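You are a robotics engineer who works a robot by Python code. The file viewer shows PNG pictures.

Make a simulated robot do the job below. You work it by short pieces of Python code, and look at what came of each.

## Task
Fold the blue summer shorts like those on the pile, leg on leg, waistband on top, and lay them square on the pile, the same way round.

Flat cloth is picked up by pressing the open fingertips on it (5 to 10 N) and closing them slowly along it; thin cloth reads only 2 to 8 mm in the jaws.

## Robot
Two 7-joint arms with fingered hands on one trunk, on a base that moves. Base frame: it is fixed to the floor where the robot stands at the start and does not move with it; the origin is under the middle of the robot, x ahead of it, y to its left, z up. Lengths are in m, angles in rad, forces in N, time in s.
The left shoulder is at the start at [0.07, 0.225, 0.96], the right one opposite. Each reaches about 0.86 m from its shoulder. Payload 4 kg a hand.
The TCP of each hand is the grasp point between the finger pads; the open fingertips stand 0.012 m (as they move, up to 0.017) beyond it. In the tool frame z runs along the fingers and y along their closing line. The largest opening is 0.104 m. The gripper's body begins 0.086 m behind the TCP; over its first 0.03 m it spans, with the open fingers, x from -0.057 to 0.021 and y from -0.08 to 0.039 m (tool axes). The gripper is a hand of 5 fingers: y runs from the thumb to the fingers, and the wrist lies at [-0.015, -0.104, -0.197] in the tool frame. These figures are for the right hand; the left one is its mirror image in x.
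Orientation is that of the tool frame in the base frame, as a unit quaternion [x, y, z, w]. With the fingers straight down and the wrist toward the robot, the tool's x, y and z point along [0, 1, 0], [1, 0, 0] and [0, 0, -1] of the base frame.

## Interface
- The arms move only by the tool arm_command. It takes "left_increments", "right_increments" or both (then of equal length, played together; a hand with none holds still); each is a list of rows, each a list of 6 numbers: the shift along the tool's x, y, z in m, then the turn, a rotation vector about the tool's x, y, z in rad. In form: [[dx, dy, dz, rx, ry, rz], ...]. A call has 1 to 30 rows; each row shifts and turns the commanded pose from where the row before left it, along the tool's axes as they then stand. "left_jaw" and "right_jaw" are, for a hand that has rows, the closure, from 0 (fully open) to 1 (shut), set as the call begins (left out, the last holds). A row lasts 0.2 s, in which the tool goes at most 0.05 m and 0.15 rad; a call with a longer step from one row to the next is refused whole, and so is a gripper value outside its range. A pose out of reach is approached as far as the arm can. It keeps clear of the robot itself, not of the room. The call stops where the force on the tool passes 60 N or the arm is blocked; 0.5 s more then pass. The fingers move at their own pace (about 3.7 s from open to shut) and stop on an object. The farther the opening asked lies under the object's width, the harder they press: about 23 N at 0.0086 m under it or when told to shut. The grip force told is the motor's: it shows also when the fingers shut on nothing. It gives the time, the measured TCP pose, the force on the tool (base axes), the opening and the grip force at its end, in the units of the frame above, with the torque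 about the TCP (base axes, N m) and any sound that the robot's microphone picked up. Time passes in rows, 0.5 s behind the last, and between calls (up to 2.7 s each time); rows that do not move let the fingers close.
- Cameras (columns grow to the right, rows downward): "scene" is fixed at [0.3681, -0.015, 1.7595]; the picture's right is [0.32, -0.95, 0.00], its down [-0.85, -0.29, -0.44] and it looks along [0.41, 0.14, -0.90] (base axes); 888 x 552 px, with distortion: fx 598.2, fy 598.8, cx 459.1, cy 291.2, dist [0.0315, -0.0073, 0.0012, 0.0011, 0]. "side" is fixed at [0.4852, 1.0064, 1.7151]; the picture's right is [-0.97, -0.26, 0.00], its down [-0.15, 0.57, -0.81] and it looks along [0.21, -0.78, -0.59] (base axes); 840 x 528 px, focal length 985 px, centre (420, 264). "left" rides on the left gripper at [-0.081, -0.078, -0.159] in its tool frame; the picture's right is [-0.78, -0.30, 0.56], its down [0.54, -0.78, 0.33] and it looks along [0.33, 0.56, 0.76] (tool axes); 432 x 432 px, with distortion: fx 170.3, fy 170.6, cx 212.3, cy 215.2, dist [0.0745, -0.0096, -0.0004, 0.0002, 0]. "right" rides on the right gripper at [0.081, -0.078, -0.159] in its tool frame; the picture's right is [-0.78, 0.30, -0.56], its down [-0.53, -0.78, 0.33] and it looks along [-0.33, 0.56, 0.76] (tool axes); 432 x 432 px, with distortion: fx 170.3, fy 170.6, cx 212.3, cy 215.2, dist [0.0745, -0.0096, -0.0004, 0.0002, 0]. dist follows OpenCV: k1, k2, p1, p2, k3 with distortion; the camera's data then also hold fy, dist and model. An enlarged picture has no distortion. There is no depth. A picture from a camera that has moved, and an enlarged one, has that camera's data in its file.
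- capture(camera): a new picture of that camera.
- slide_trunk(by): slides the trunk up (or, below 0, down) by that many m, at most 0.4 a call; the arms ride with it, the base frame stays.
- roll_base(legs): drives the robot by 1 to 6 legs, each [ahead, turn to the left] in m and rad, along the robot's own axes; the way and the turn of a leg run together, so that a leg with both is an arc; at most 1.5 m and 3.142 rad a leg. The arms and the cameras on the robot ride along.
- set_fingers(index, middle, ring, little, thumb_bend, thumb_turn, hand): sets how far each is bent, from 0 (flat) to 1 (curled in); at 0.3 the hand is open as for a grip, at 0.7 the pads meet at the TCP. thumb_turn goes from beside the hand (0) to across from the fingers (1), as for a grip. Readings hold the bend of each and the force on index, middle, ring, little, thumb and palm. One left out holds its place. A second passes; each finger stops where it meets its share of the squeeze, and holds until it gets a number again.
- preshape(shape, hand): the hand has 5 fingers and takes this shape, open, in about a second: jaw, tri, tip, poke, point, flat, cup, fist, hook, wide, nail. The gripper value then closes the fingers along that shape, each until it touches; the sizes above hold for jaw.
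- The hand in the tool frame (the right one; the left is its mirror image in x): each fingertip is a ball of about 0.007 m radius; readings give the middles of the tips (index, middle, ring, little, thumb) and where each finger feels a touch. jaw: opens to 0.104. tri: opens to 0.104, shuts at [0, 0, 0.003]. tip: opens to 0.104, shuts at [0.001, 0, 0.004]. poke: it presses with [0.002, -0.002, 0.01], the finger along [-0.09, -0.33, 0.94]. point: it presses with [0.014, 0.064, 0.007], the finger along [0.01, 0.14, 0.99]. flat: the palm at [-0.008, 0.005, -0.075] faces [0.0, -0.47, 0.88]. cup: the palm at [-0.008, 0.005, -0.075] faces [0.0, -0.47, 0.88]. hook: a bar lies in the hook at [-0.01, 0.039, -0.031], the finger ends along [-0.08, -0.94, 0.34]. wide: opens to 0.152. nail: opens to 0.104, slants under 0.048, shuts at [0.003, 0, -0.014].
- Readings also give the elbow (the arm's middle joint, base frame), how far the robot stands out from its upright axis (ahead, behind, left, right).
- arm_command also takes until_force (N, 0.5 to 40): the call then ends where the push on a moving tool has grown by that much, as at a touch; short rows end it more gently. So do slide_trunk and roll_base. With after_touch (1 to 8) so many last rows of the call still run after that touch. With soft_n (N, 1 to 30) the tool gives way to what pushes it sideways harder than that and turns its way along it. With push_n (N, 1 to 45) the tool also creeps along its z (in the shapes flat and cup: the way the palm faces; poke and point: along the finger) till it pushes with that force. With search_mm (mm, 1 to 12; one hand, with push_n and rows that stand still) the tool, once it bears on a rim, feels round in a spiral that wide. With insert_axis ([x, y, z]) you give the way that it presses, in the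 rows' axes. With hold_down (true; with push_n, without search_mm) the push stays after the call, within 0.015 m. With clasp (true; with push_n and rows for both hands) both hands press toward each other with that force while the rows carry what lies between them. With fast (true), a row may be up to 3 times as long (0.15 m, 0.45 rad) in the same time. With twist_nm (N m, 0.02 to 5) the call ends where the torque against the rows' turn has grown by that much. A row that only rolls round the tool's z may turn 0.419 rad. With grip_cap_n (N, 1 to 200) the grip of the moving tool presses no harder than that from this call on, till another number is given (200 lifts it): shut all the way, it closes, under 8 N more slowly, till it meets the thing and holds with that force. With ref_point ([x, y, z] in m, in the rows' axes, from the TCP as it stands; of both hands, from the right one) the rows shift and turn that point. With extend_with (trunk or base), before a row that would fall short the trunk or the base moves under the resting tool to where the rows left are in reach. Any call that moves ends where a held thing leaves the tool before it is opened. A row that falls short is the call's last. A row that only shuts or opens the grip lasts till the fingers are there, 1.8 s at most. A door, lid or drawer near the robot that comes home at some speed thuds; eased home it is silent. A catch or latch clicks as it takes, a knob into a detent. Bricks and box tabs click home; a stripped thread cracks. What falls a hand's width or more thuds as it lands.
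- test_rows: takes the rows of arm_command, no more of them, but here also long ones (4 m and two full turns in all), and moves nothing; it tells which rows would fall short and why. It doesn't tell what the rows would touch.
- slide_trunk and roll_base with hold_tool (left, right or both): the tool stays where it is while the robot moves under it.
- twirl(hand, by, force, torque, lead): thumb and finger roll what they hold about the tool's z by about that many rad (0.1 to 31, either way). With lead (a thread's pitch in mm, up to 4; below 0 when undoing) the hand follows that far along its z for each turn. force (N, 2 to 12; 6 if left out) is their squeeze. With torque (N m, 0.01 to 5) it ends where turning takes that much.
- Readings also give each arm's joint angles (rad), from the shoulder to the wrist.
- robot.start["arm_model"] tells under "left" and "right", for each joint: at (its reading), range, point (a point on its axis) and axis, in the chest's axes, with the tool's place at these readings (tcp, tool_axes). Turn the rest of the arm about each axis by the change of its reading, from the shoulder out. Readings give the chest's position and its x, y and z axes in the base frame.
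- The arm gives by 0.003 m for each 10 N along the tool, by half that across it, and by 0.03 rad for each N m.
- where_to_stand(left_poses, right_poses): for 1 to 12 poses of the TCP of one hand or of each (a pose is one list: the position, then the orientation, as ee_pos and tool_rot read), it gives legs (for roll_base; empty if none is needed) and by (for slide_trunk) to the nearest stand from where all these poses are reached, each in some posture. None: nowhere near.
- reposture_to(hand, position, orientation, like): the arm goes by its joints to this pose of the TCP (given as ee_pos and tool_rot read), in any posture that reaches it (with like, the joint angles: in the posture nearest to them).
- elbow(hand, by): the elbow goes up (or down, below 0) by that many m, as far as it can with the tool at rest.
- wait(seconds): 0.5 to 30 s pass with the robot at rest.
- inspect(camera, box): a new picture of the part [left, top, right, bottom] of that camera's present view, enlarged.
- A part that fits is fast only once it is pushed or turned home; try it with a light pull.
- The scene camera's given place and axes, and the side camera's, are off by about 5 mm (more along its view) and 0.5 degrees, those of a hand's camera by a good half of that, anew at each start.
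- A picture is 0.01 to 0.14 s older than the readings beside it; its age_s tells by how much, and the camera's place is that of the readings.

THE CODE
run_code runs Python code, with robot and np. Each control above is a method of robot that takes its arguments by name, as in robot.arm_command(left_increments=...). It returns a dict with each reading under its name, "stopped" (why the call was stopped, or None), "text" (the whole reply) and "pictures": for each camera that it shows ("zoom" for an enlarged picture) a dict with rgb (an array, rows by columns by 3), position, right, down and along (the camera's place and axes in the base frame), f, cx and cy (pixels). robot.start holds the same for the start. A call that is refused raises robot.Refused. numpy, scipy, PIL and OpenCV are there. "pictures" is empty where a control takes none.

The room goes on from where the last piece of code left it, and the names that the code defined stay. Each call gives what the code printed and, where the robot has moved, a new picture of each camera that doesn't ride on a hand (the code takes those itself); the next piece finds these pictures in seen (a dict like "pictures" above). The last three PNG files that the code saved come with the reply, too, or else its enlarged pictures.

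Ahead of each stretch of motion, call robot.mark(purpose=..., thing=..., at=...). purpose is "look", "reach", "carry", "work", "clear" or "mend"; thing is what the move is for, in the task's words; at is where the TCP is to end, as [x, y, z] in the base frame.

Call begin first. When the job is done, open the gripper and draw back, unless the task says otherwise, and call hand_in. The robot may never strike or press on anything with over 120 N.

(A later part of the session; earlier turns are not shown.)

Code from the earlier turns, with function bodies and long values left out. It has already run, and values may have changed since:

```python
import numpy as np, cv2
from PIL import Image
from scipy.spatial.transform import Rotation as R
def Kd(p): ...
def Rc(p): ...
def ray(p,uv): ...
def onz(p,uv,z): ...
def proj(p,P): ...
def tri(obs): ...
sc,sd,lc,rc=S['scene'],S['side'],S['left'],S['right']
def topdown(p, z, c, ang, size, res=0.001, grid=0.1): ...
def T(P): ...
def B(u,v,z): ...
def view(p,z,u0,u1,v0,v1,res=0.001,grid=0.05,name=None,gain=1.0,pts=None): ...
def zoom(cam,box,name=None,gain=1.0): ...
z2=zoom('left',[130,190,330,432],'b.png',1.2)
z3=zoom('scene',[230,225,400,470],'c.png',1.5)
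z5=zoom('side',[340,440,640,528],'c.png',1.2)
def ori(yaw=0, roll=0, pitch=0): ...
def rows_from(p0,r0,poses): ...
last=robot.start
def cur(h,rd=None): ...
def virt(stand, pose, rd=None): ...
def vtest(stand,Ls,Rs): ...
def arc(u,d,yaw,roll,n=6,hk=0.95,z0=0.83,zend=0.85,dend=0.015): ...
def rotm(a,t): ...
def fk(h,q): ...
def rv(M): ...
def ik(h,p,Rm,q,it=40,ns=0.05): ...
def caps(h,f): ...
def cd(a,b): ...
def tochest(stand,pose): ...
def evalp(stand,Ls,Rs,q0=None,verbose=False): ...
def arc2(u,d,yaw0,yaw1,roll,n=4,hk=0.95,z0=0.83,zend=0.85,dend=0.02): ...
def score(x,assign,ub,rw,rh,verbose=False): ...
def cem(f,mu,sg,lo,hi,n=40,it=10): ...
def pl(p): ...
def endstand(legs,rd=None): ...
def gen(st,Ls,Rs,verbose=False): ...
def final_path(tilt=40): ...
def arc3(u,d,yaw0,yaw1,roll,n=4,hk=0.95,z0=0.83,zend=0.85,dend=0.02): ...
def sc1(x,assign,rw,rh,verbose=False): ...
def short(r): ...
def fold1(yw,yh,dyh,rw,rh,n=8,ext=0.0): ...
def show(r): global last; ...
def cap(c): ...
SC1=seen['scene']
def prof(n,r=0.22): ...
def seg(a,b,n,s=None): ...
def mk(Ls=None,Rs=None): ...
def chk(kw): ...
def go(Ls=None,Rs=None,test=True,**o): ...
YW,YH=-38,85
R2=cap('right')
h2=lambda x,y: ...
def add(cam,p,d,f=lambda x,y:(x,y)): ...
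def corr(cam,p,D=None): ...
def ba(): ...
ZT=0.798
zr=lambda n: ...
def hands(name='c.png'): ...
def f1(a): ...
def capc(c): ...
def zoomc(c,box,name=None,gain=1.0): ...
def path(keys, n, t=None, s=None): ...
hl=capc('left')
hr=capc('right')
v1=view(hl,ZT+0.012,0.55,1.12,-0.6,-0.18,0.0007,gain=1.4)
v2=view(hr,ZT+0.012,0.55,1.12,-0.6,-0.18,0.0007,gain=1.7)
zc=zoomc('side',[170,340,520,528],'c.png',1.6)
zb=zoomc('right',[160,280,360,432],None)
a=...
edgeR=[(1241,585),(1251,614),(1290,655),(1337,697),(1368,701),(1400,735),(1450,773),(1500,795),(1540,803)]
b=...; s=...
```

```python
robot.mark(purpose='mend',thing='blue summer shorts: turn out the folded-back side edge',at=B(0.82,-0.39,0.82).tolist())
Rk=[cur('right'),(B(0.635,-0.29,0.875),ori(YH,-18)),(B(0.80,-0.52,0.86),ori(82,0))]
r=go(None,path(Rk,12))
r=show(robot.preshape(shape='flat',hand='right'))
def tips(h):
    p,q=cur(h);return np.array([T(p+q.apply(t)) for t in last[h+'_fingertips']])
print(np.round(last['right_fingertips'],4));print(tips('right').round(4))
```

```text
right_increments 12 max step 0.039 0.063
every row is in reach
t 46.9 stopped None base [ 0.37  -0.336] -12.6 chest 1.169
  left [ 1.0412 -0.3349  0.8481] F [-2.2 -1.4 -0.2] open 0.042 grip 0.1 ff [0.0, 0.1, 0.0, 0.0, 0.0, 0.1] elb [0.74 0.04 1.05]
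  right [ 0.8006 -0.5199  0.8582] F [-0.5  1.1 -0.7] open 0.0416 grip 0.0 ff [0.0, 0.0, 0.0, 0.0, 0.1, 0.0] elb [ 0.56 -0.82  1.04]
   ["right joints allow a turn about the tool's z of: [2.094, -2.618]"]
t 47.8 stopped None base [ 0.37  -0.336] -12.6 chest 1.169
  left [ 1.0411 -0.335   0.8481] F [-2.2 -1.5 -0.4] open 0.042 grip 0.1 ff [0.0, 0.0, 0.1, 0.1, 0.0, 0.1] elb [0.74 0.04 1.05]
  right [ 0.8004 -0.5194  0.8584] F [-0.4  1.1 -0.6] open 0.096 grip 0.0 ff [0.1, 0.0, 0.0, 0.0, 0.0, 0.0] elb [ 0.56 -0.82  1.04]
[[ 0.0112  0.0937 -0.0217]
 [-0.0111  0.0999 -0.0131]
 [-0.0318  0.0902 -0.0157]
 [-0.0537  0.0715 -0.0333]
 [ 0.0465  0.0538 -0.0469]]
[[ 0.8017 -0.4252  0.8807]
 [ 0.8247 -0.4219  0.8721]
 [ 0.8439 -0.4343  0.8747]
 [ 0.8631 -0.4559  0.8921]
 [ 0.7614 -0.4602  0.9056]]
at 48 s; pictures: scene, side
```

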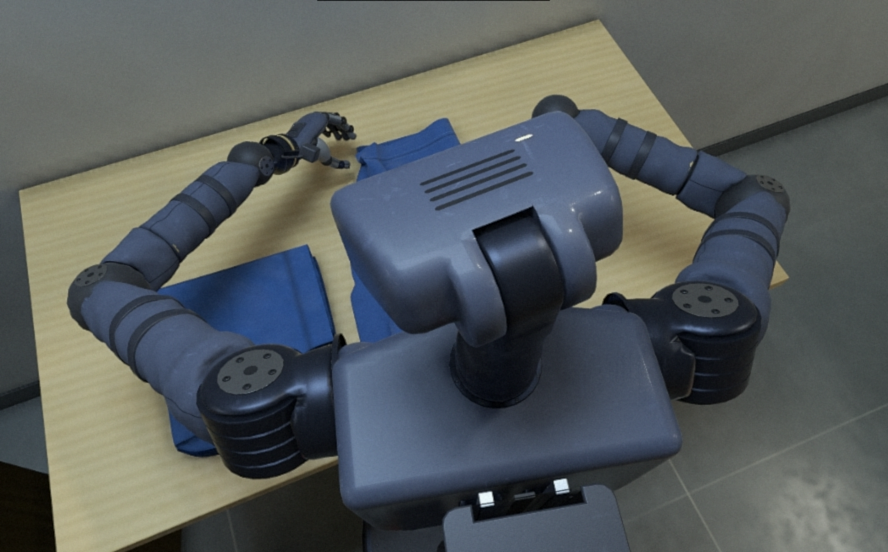

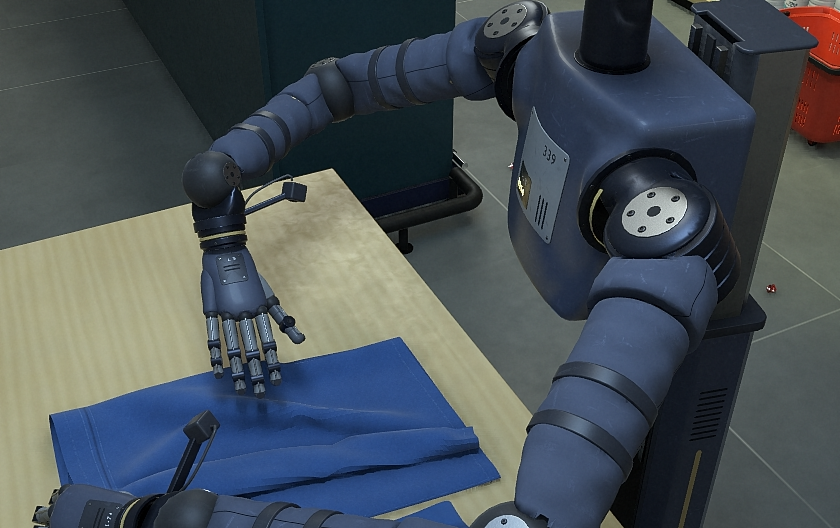

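```python
oF=ori(82,0)*R.from_rotvec([0,-np.radians(6),0])
def tcp_for(tip,q,local): return np.array(tip)-q.apply(local)
mt=np.array([-0.011,0.105,-0.017])
r=go(None,seg(cur('right'),(tcp_for(B(0.825,-0.408,0.819),oF,mt),oF),5))
print(np.round(last['right_fingertips'],4));tp=tips('right');print(tp.round(4))
dz=0.8128-tp[1,2]
p0=cur('right')[0]
keys=[cur('right'),(p0+B(0.001,0.008,dz),oF),(p0+B(0.008,0.06,dz),oF),(p0+B(0.018,0.125,dz+0.002),oF)]
r=go(None,path(keys,12))
print(tips('right').round(4))
zc=zoomc('side',[40,330,520,528],'c.png',1.5)
```

```text
right_increments 5 max step 0.014 0.026
every row is in reach
t 49.3 stopped None base [ 0.37  -0.336] -12.6 chest 1.1684
  left [ 1.041  -0.3351  0.8482] F [-2.1 -1.4 -0.3] open 0.042 grip 0.1 ff [0.1, 0.1, 0.1, 0.0, 0.0, 0.0] elb [0.74 0.04 1.05]
  right [ 0.8011 -0.5117  0.8009] F [ 0.2 -0.2  0.6] open 0.096 grip 0.2 ff [0.0, 0.0, 0.1, 0.0, 0.1, 0.0] elb [ 0.55 -0.82  1.02]
   ["right joints allow a turn about the tool's z of: [2.618, -2.793]"]
[[ 0.0113  0.0958 -0.0251]
 [-0.0107  0.1058 -0.0198]
 [-0.0328  0.0979 -0.0242]
 [-0.0548  0.0755 -0.036 ]
 [ 0.0409  0.0551 -0.0463]]
[[ 0.8011 -0.4149  0.8246]
 [ 0.8247 -0.4082  0.8216]
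 [ 0.8449 -0.4191  0.8282]
 [ 0.8622 -0.4442  0.8422]
 [ 0.764  -0.4506  0.8428]]
right_increments 12 max step 0.014 0.003
every row is in reach
t 52.1 stopped None base [ 0.37  -0.336] -12.6 chest 1.1684
  left [ 1.0411 -0.3349  0.8482] F [-2.  -1.3 -0.2] open 0.042 grip 0.0 ff [0.0, 0.1, 0.0, 0.0, 0.0, 0.1] elb [0.74 0.04 1.05]
  right [ 0.82   -0.3868  0.7945] F [ 0.3 -0.1 -0.1] open 0.096 grip 0.2 ff [0.1, 0.1, 0.0, 0.0, 0.0, 0.0] elb [ 0.61 -0.74  0.99]
   ["right joints allow a turn about the tool's z of: [2.269, -2.793]"]
[[ 0.8196 -0.29    0.8181]
 [ 0.8423 -0.2836  0.8151]
 [ 0.8634 -0.2941  0.822 ]
 [ 0.8806 -0.3191  0.8362]
 [ 0.782  -0.3239  0.8363]]
at 52 s; pictures: scene, side, c.png
```

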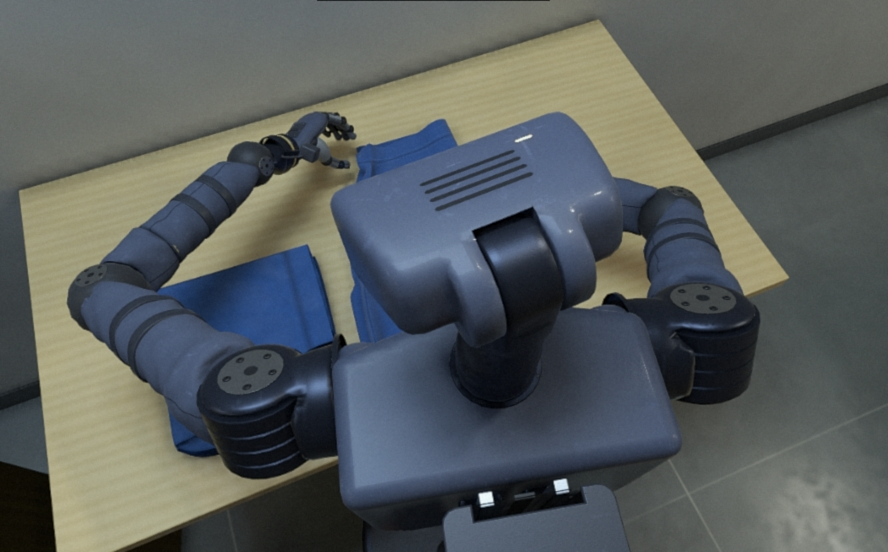

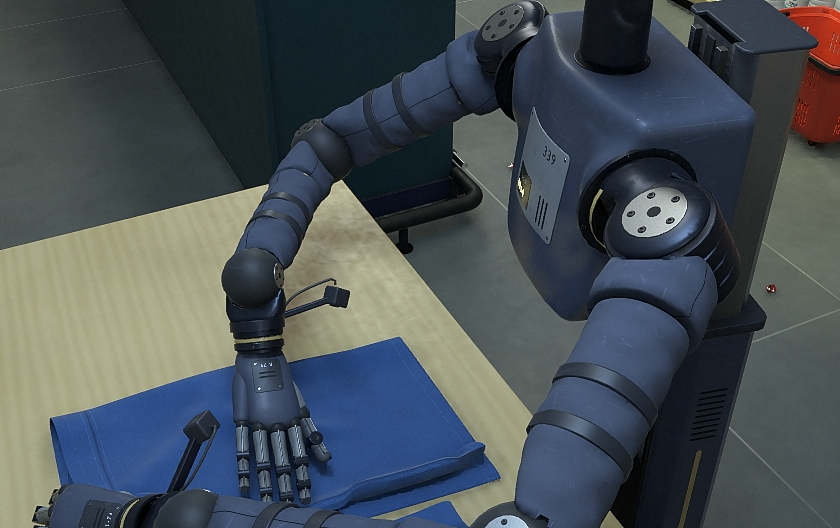

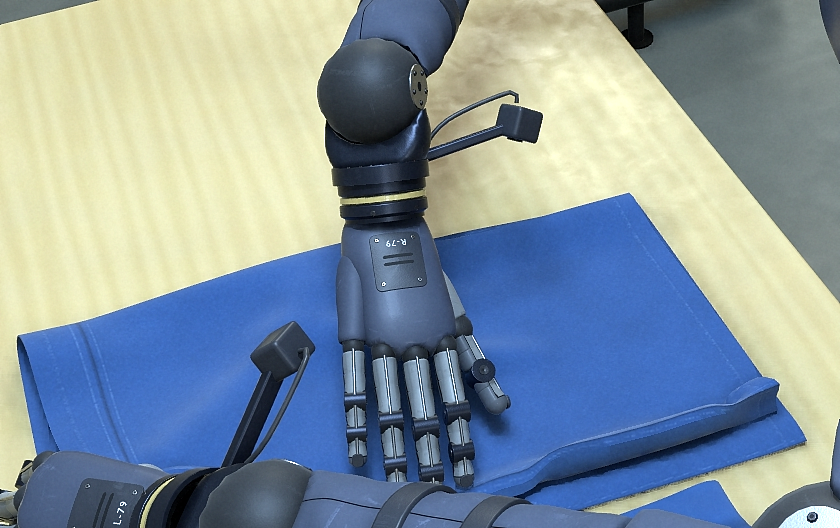

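```python
hl=capc('left');hr=capc('right')
Image.fromarray(np.clip(np.hstack([hl['rgb'],hr['rgb']])*1.3,0,255).astype(np.uint8)).resize((1728,864),Image.LANCZOS).save('a.png')
v1=view(hl,ZT+0.010,0.55,1.12,-0.6,-0.18,0.0007,gain=1.4);v2=view(hr,ZT+0.010,0.55,1.12,-0.6,-0.18,0.0007,gain=1.5)
Image.fromarray(np.hstack([v1,v2])).save('b.png')
```

```text
at 52 s; pictures: a.png, b.png
```

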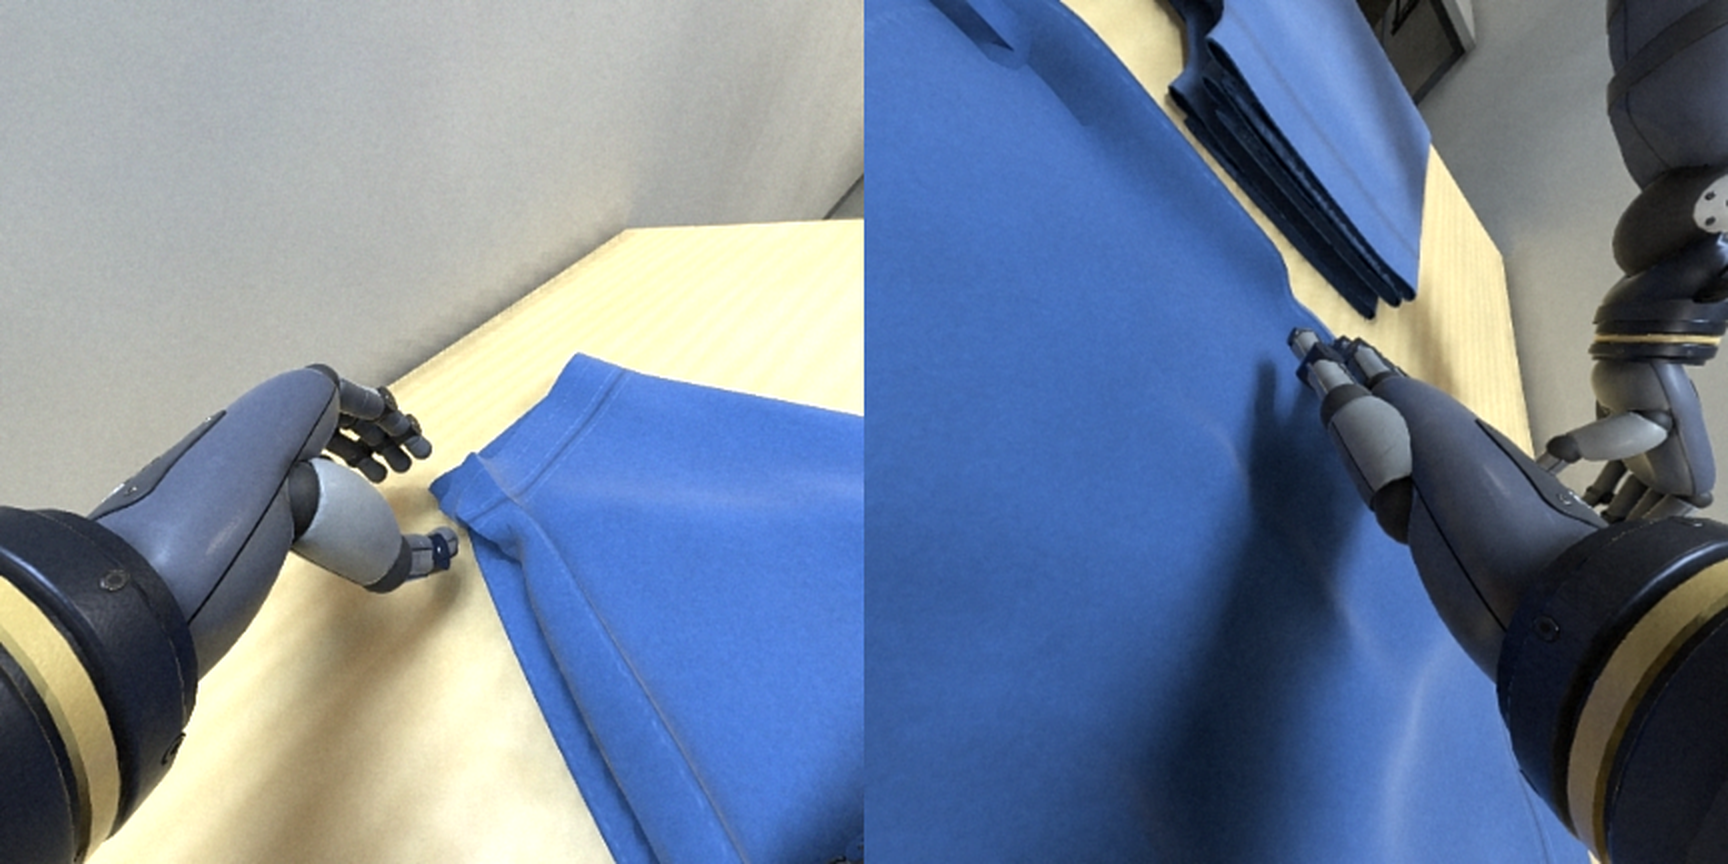

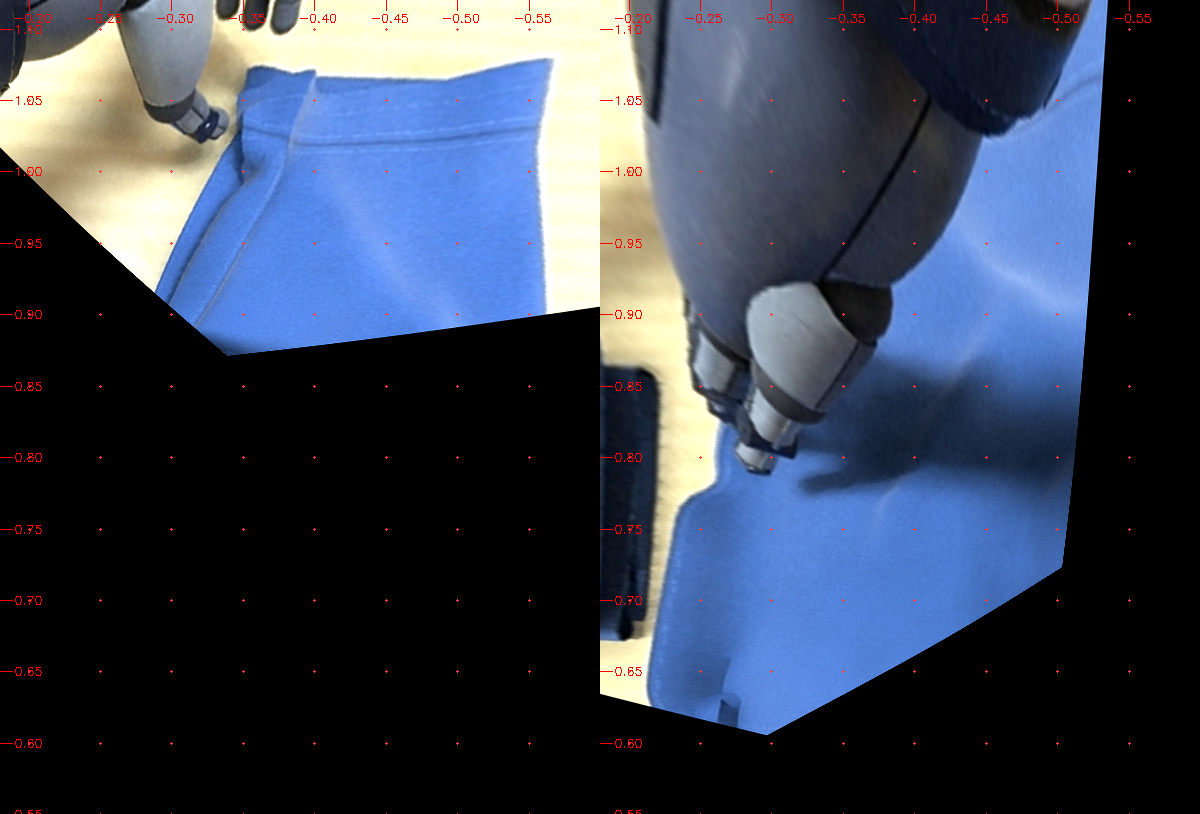

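```python
mt=np.array([-0.011,0.106,-0.02])
def fo(y): return ori(y,0)*R.from_rotvec([0,-np.radians(6),0])
Rk=[cur('right')]+[(tcp_for(B(u,v,z),fo(y),mt),fo(y)) for u,v,z,y in ((0.828,-0.262,0.815,90),(0.77,-0.25,0.815,102),(0.70,-0.246,0.815,106),(0.63,-0.242,0.815,106),(0.585,-0.236,0.816,106))]
oL=ori(-75,0,-8);lt=np.array([0.003,0.049,0.004])
Lk=[cur('left'),(tcp_for(B(1.045,-0.40,0.86),ori(-55,-12,-4),lt),ori(-55,-12,-4)),(tcp_for(B(1.022,-0.425,0.845),oL,lt),oL),(tcp_for(B(1.018,-0.425,0.822),oL,lt),oL)]
r=go(path(Lk,20),path(Rk,20),left_jaw=0.2)
print(tips('left').round(4),tips('right').round(4))
hl,hr=hands('a.png')
zc=zoomc('side',[40,330,520,528],'c.png',1.5)
```

```text
left_increments 20 max step 0.006 0.11
right_increments 20 max step 0.015 0.079
every row is in reach
t 56.5 stopped None base [ 0.37  -0.336] -12.6 chest 1.1691
  left [ 1.0022 -0.3796  0.832 ] F [1.3 0.7 0.7] open 0.0828 grip 0.0 ff [0.0, 0.1, 0.1, 0.0, 0.0, 0.1] elb [ 0.8  -0.07  1.09]
  right [ 0.6054 -0.3401  0.7949] F [ 0.2  0.6 -0.7] open 0.096 grip 0.0 ff [0.0, 0.0, 0.1, 0.0, 0.1, 0.0] elb [ 0.57 -0.75  0.96]
   ["left joints allow a turn about the tool's z of: [0.698, -2.618]", "right joints allow a turn about the tool's z of: [0.873, -2.793]"]
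[[ 1.0085 -0.4267  0.8213]
 [ 1.0251 -0.423   0.8212]
 [ 1.0422 -0.4193  0.8251]
 [ 1.0547 -0.4144  0.8386]
 [ 0.9898 -0.3313  0.8356]] [[ 0.5659 -0.2518  0.819 ]
 [ 0.584  -0.2368  0.8159]
 [ 0.6076 -0.2377  0.8225]
 [ 0.6337 -0.2536  0.8364]
 [ 0.5462 -0.2977  0.8385]]
at 57 s; pictures: scene, side, a.png, c.png
```

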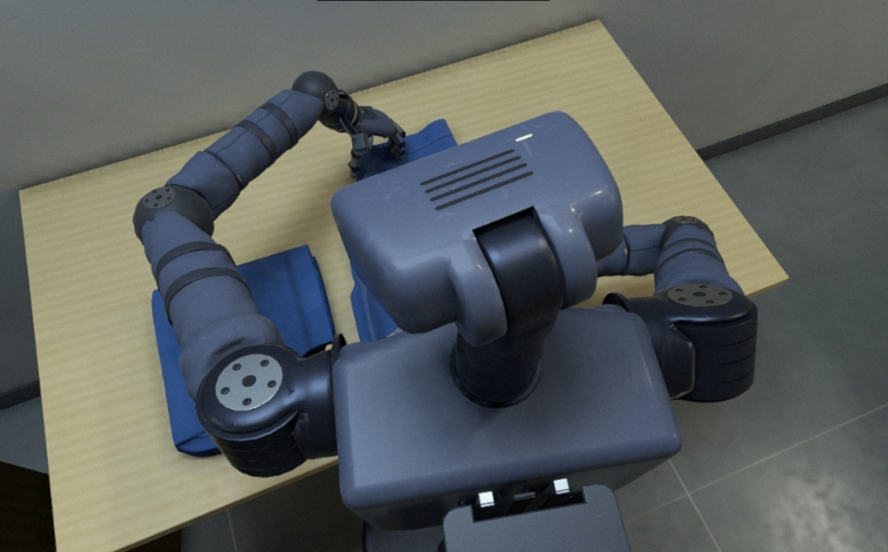

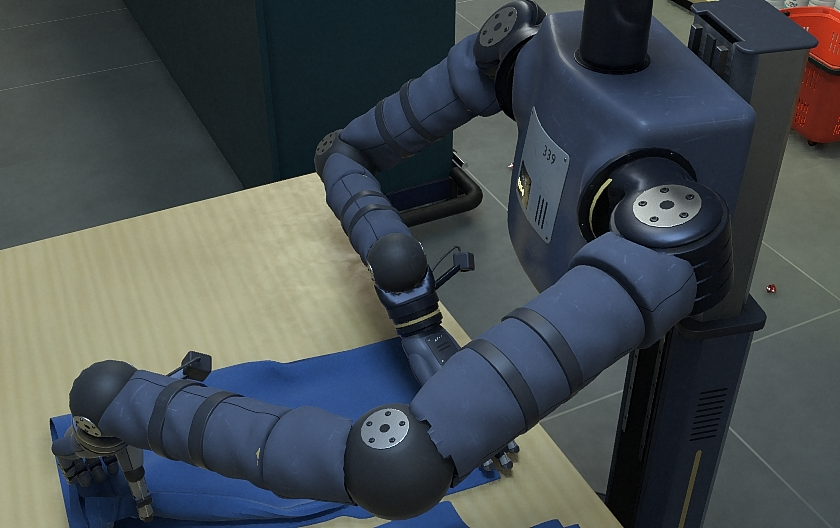

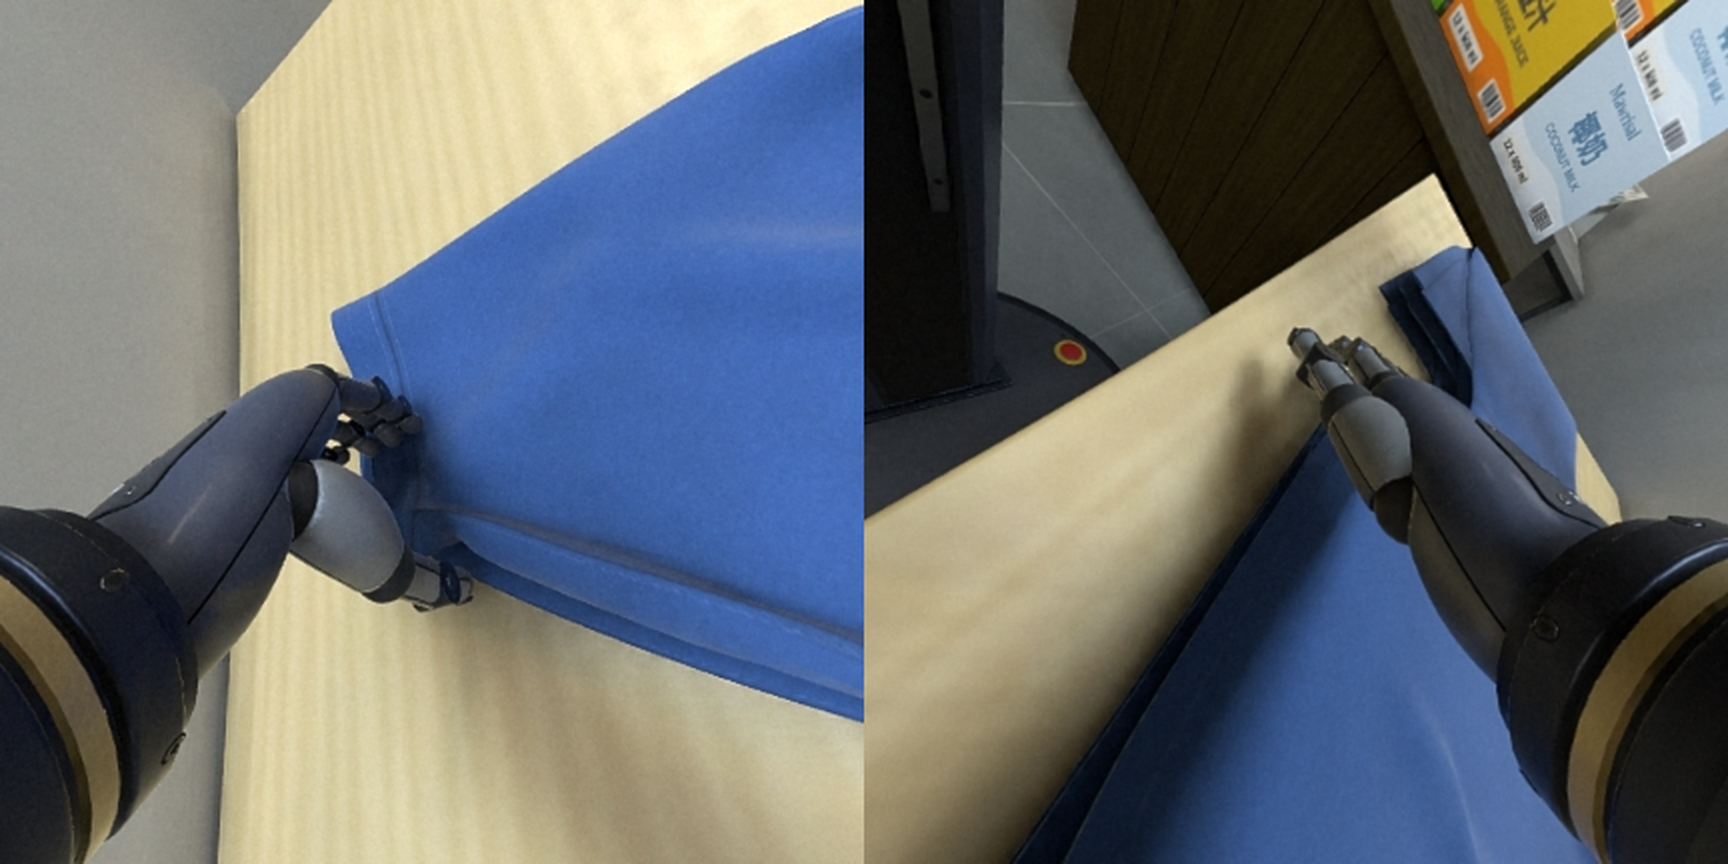

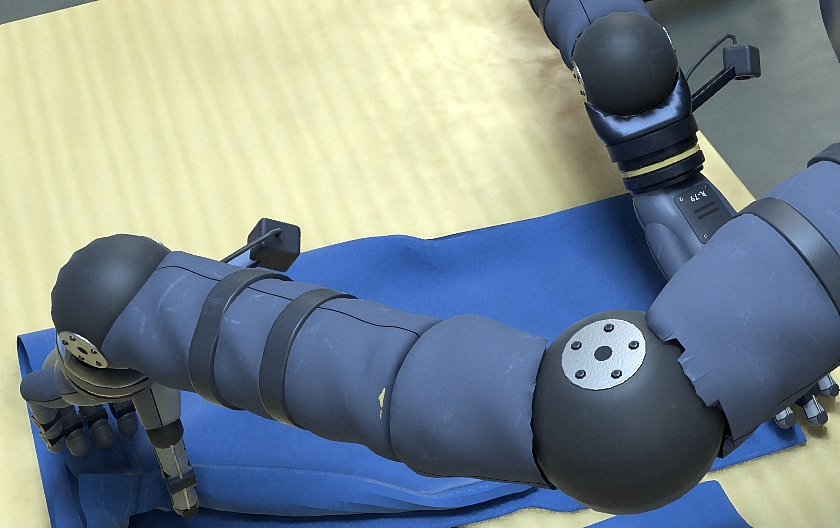

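```python
Lk=[cur('left')]+[(tcp_for(B(u,v,z),oL,lt),oL) for u,v,z in ((1.018,-0.416,0.8145),(1.022,-0.38,0.814),(1.022,-0.342,0.8155))]
p0=cur('right')[0]
Rk=[cur('right'),(p0+B(0.0,-0.005,0.03),fo(104)),(B(0.68,-0.44,0.89),ori(85,0))]
r=go(path(Lk,11),path(Rk,11))
print(tips('left').round(4))
hl,hr=hands('a.png');hl=corr('left',hl);hr=corr('right',hr)
v1=view(hl,ZT+0.012,0.55,1.12,-0.6,-0.18,0.0007,gain=1.4);v2=view(hr,ZT+0.010,0.55,1.12,-0.6,-0.18,0.0007,gain=1.5)
Image.fromarray(np.hstack([v1,v2])).save('b.png')
zc=zoomc('side',[40,330,520,528],'c.png',1.5)
```

```text
left_increments 11 max step 0.01 0.003
right_increments 11 max step 0.024 0.047
every row is in reach
t 59.1 stopped None base [ 0.37  -0.336] -12.6 chest 1.1692
  left [ 1.007  -0.2963  0.8264] F [-1.5  0.4 -0.8] open 0.0828 grip 0.1 ff [0.0, 0.0, 0.0, 0.0, 0.0, 0.2] elb [ 0.78 -0.01  1.09]
  right [ 0.6796 -0.4404  0.8908] F [-1.   0.7  0.3] open 0.096 grip 0.1 ff [0.0, 0.0, 0.0, 0.0, 0.1, 0.0] elb [ 0.55 -0.82  1.03]
   ["left joints allow a turn about the tool's z of: [1.047, -3.142]", "right joints allow a turn about the tool's z of: [0.873, -3.316]"]
[[ 1.0143 -0.3448  0.8151]
 [ 1.0299 -0.3398  0.8158]
 [ 1.047  -0.3361  0.8197]
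 [ 1.0595 -0.3313  0.8332]
 [ 0.9947 -0.248   0.8298]]
at 59 s; pictures: scene, side, a.png, b.png, c.png
```

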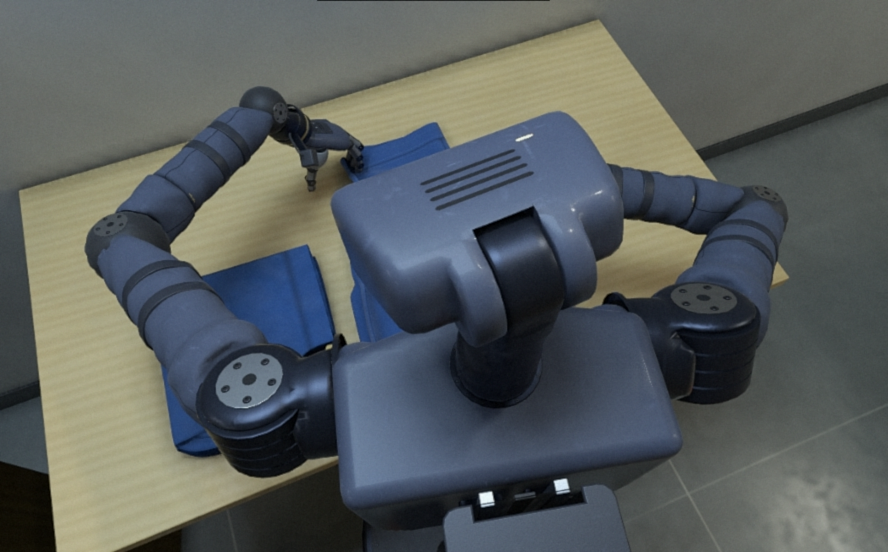

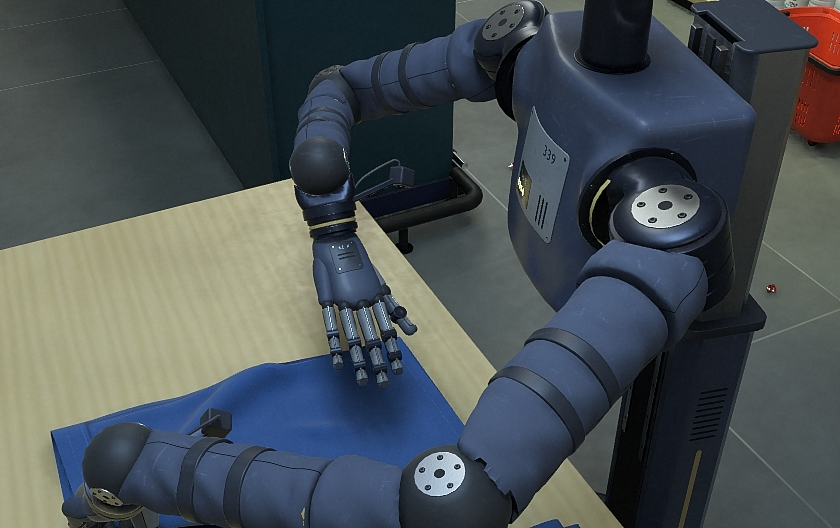

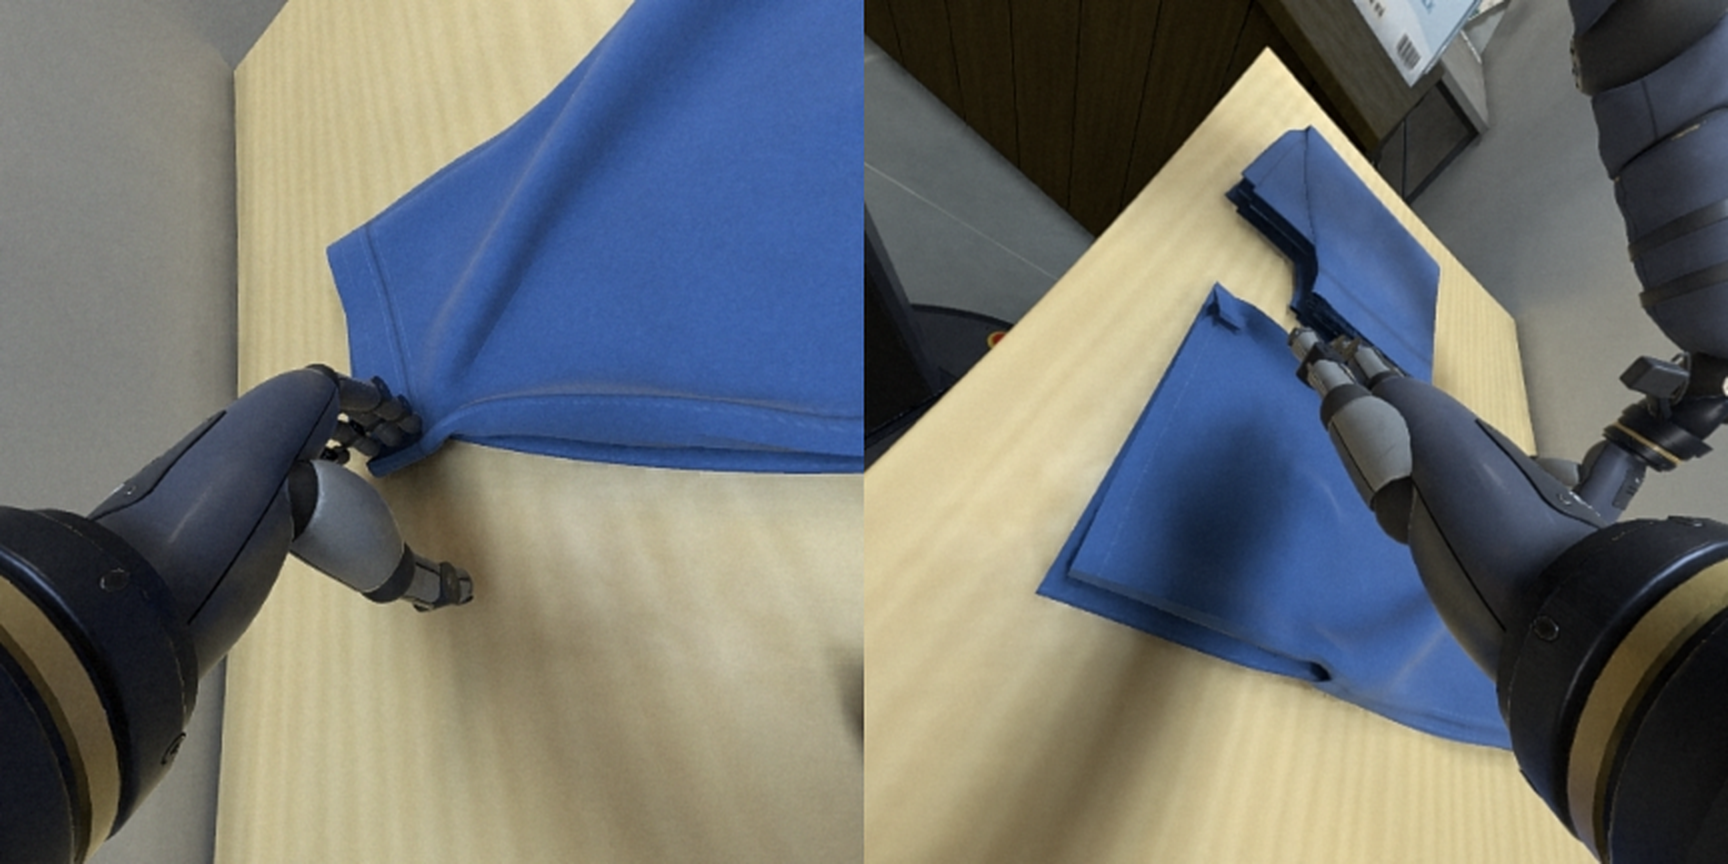

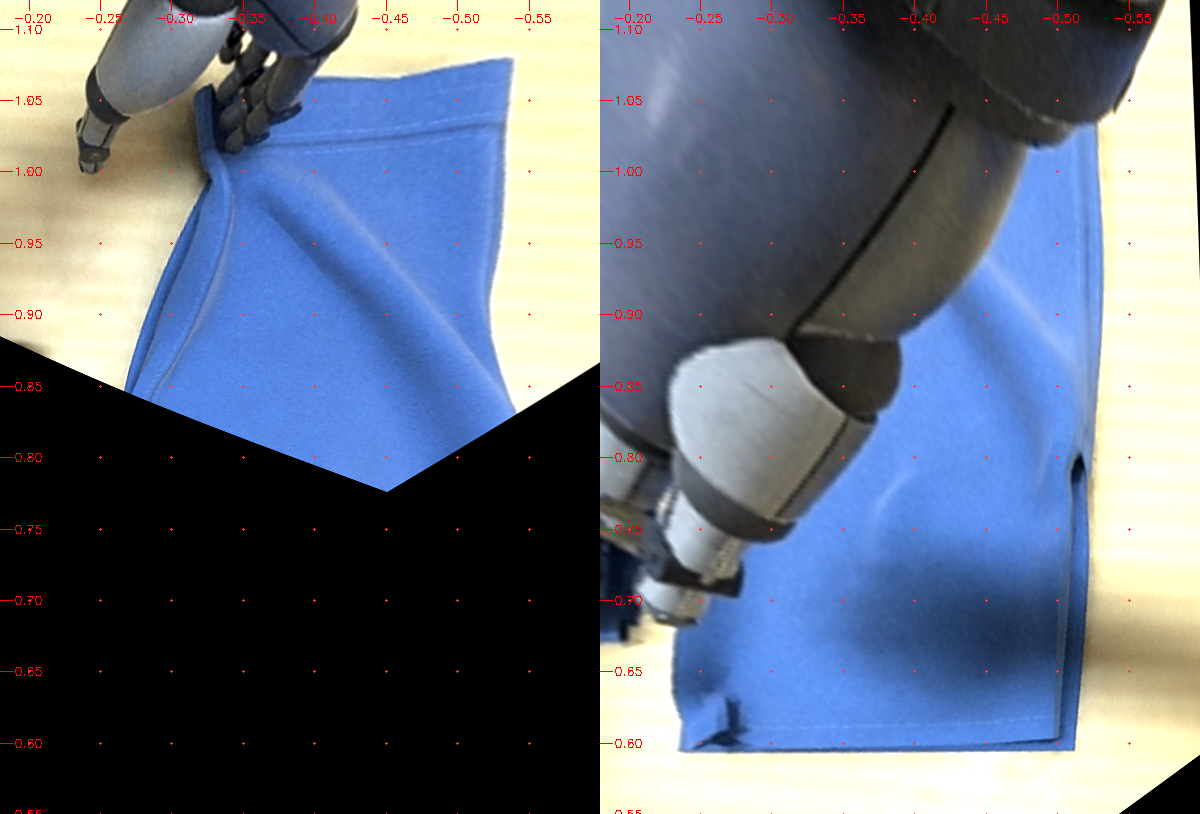

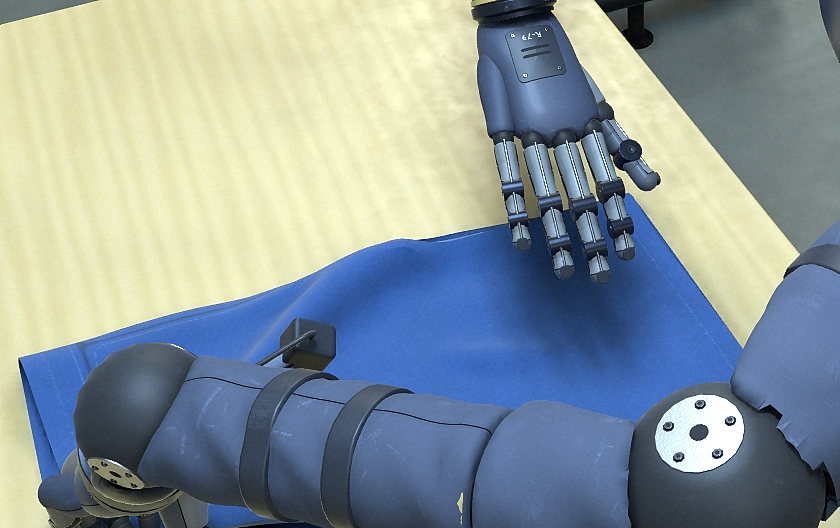

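```python
a=zoomc('left',[150,100,330,280]);b=zoomc('right',[130,120,230,220])
Image.fromarray(np.clip(np.hstack([a['rgb']*1.6,b['rgb']*1.6]),0,255).astype(np.uint8)).resize((1728,864),Image.LANCZOS).save('a.png')
zs=zoomc('scene',[320,105,470,200],'b.png',1.7)
zc=zoomc('side',[20,400,220,528],'c.png',1.6)
sdn=corr('side',seen['side']);scn=corr('scene',seen['scene'])
X,e=tri([(sdn,(51,431)),(hl,h2(327,249)),(scn,(436,122))]);print('nose top',T(X).round(4),e)
```

```text
nose top [ 1.0661 -0.52    0.8204] [0.0009, 0.0025, 0.0017]
at 59 s; pictures: a.png, b.png, c.png
```

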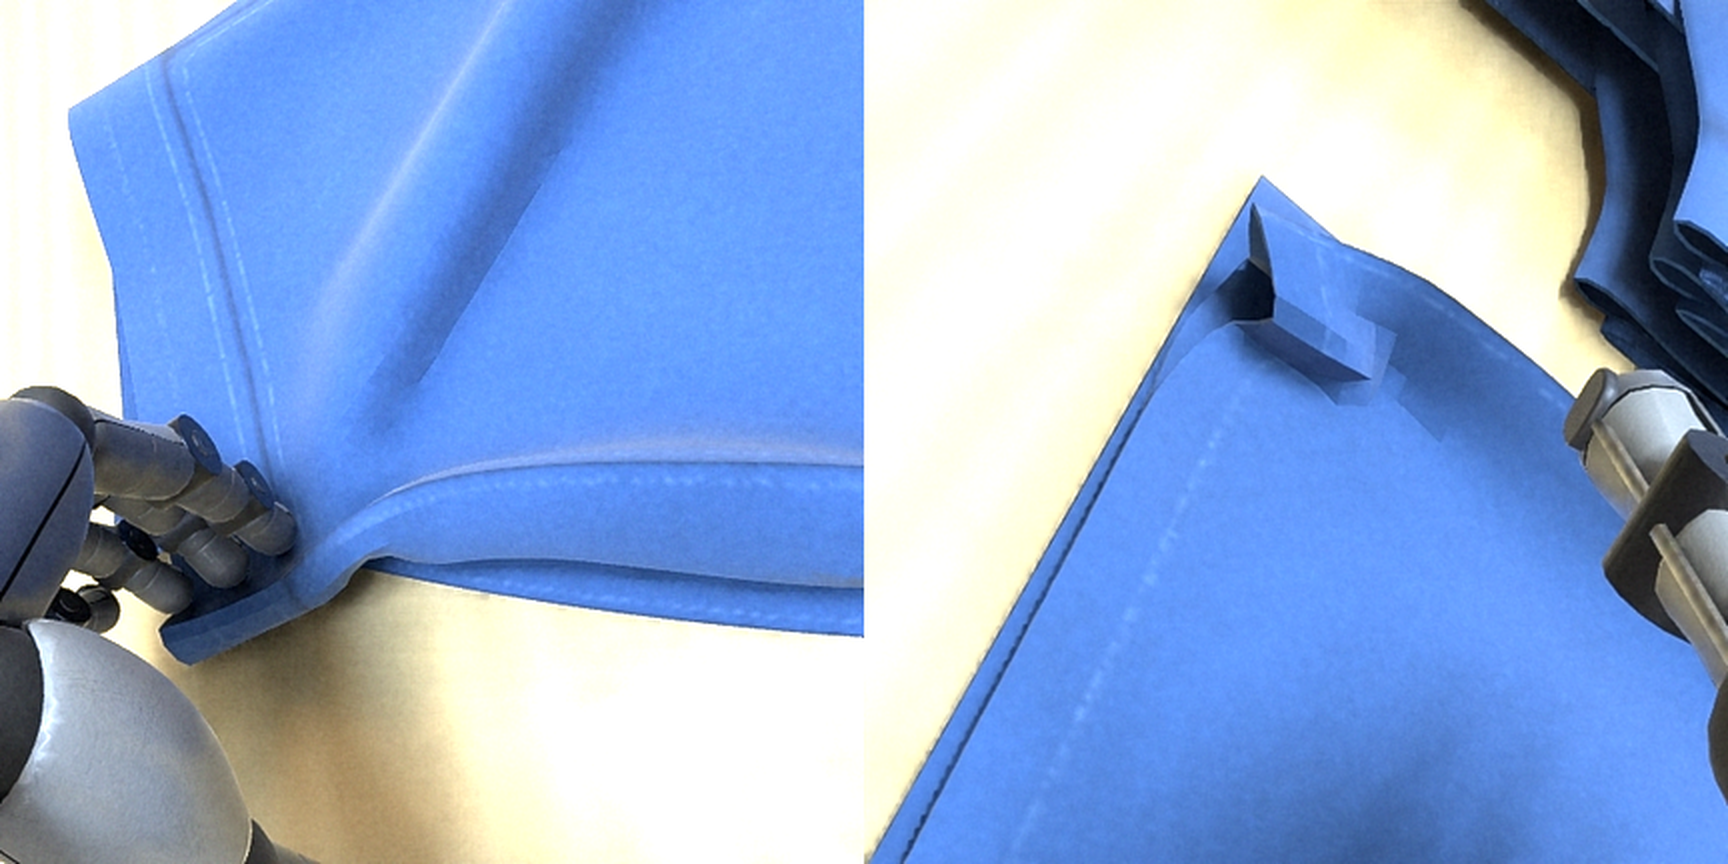

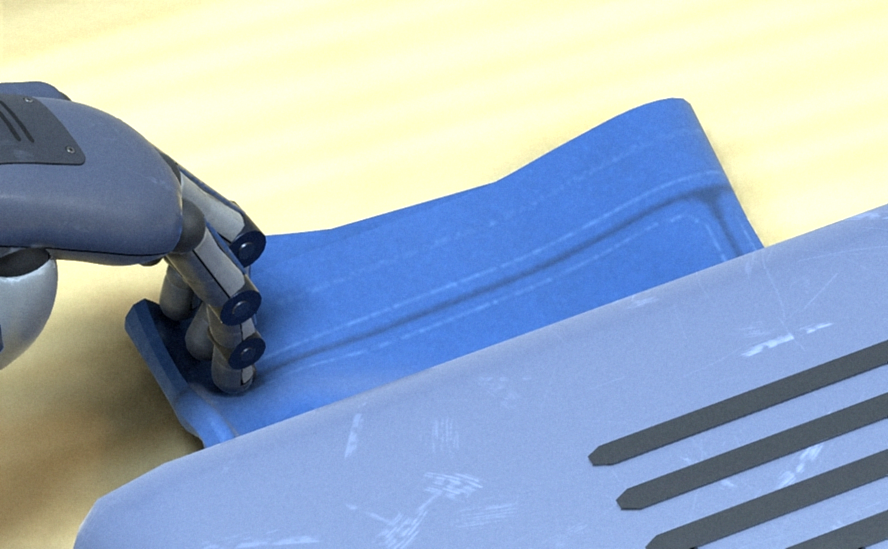

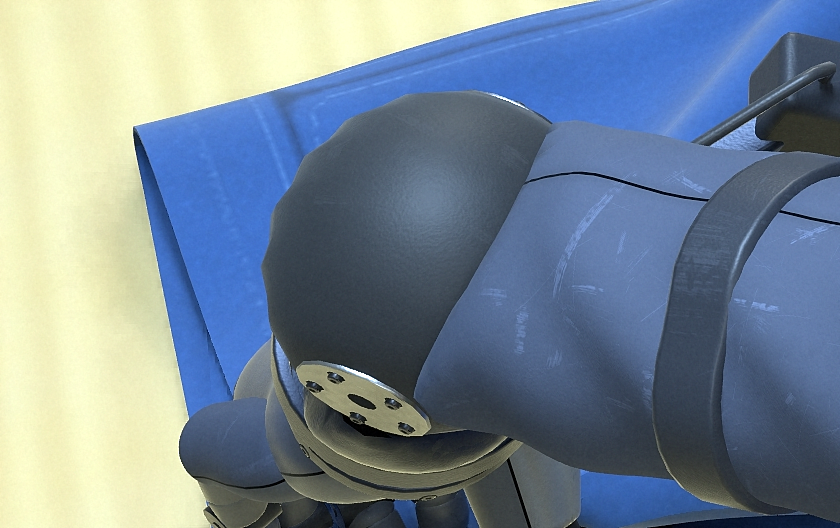

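```python
zp=zoomc('right',[165,50,305,190],None)
Image.fromarray(np.clip(zp['rgb']*1.5,0,255).astype(np.uint8)).resize((864,864),Image.LANCZOS).save('a.png')
scs=corr('scene',sc);sc1c=corr('scene',SC1)
for n,o in dict(farleft=[(scs,(153,291)),(hr,h2(1439,268)),(corr('left',lc),h2(285,594))],
                nearleft=[(scs,(177,444)),(hr,h2(1310,126)),(corr('left',lc),h2(431,781)),(corr('right',R2),h2(1374,64))],
                farright=[(scs,(307,245)),(corr('right',R2),h2(1458,236))],
                waistouter=[(corr('scene',z3),(482,258)),(corr('side',z5),(306,452)),(corr('left',z2),(230,81))],
                hem1=[(corr('side',z5),(609,504)),(corr('left',z2),(284,179))],
                hem2=[(corr('side',z5),(667,518)),(corr('left',z2),(299,199)),(corr('scene',z3),(417,441))]).items():
    X,e=tri(o);print(n,T(X).round(4),e)
v1=view(scs,0.835,0.52,0.95,-0.26,0.14,0.0007,gain=1.5);v2=view(sc1c,0.835,0.52,0.95,-0.26,0.14,0.0007,gain=1.5);v3=view(hr,0.835,0.52,0.95,-0.26,0.14,0.0007,gain=1.5)
Image.fromarray(np.hstack([v1,v2,v3])).save('b.png')
```

```text
farleft [0.8785 0.0641 0.8417] [0.0008, 0.0002, 0.0006]
nearleft [0.6041 0.0727 0.8418] [0.0004, 0.0008, 0.0006, 0.0005]
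farright [ 0.864  -0.2012  0.8453] [0.0017, 0.0017]
waistouter [ 0.6796 -0.1928  0.842 ] [0.002, 0.0022, 0.0003]
hem1 [ 0.5843 -0.1215  0.8399] [0.0003, 0.0003]
hem2 [ 0.5664 -0.11    0.8357] [0.0015, 0.0008, 0.0012]
at 59 s; pictures: a.png, b.png
```

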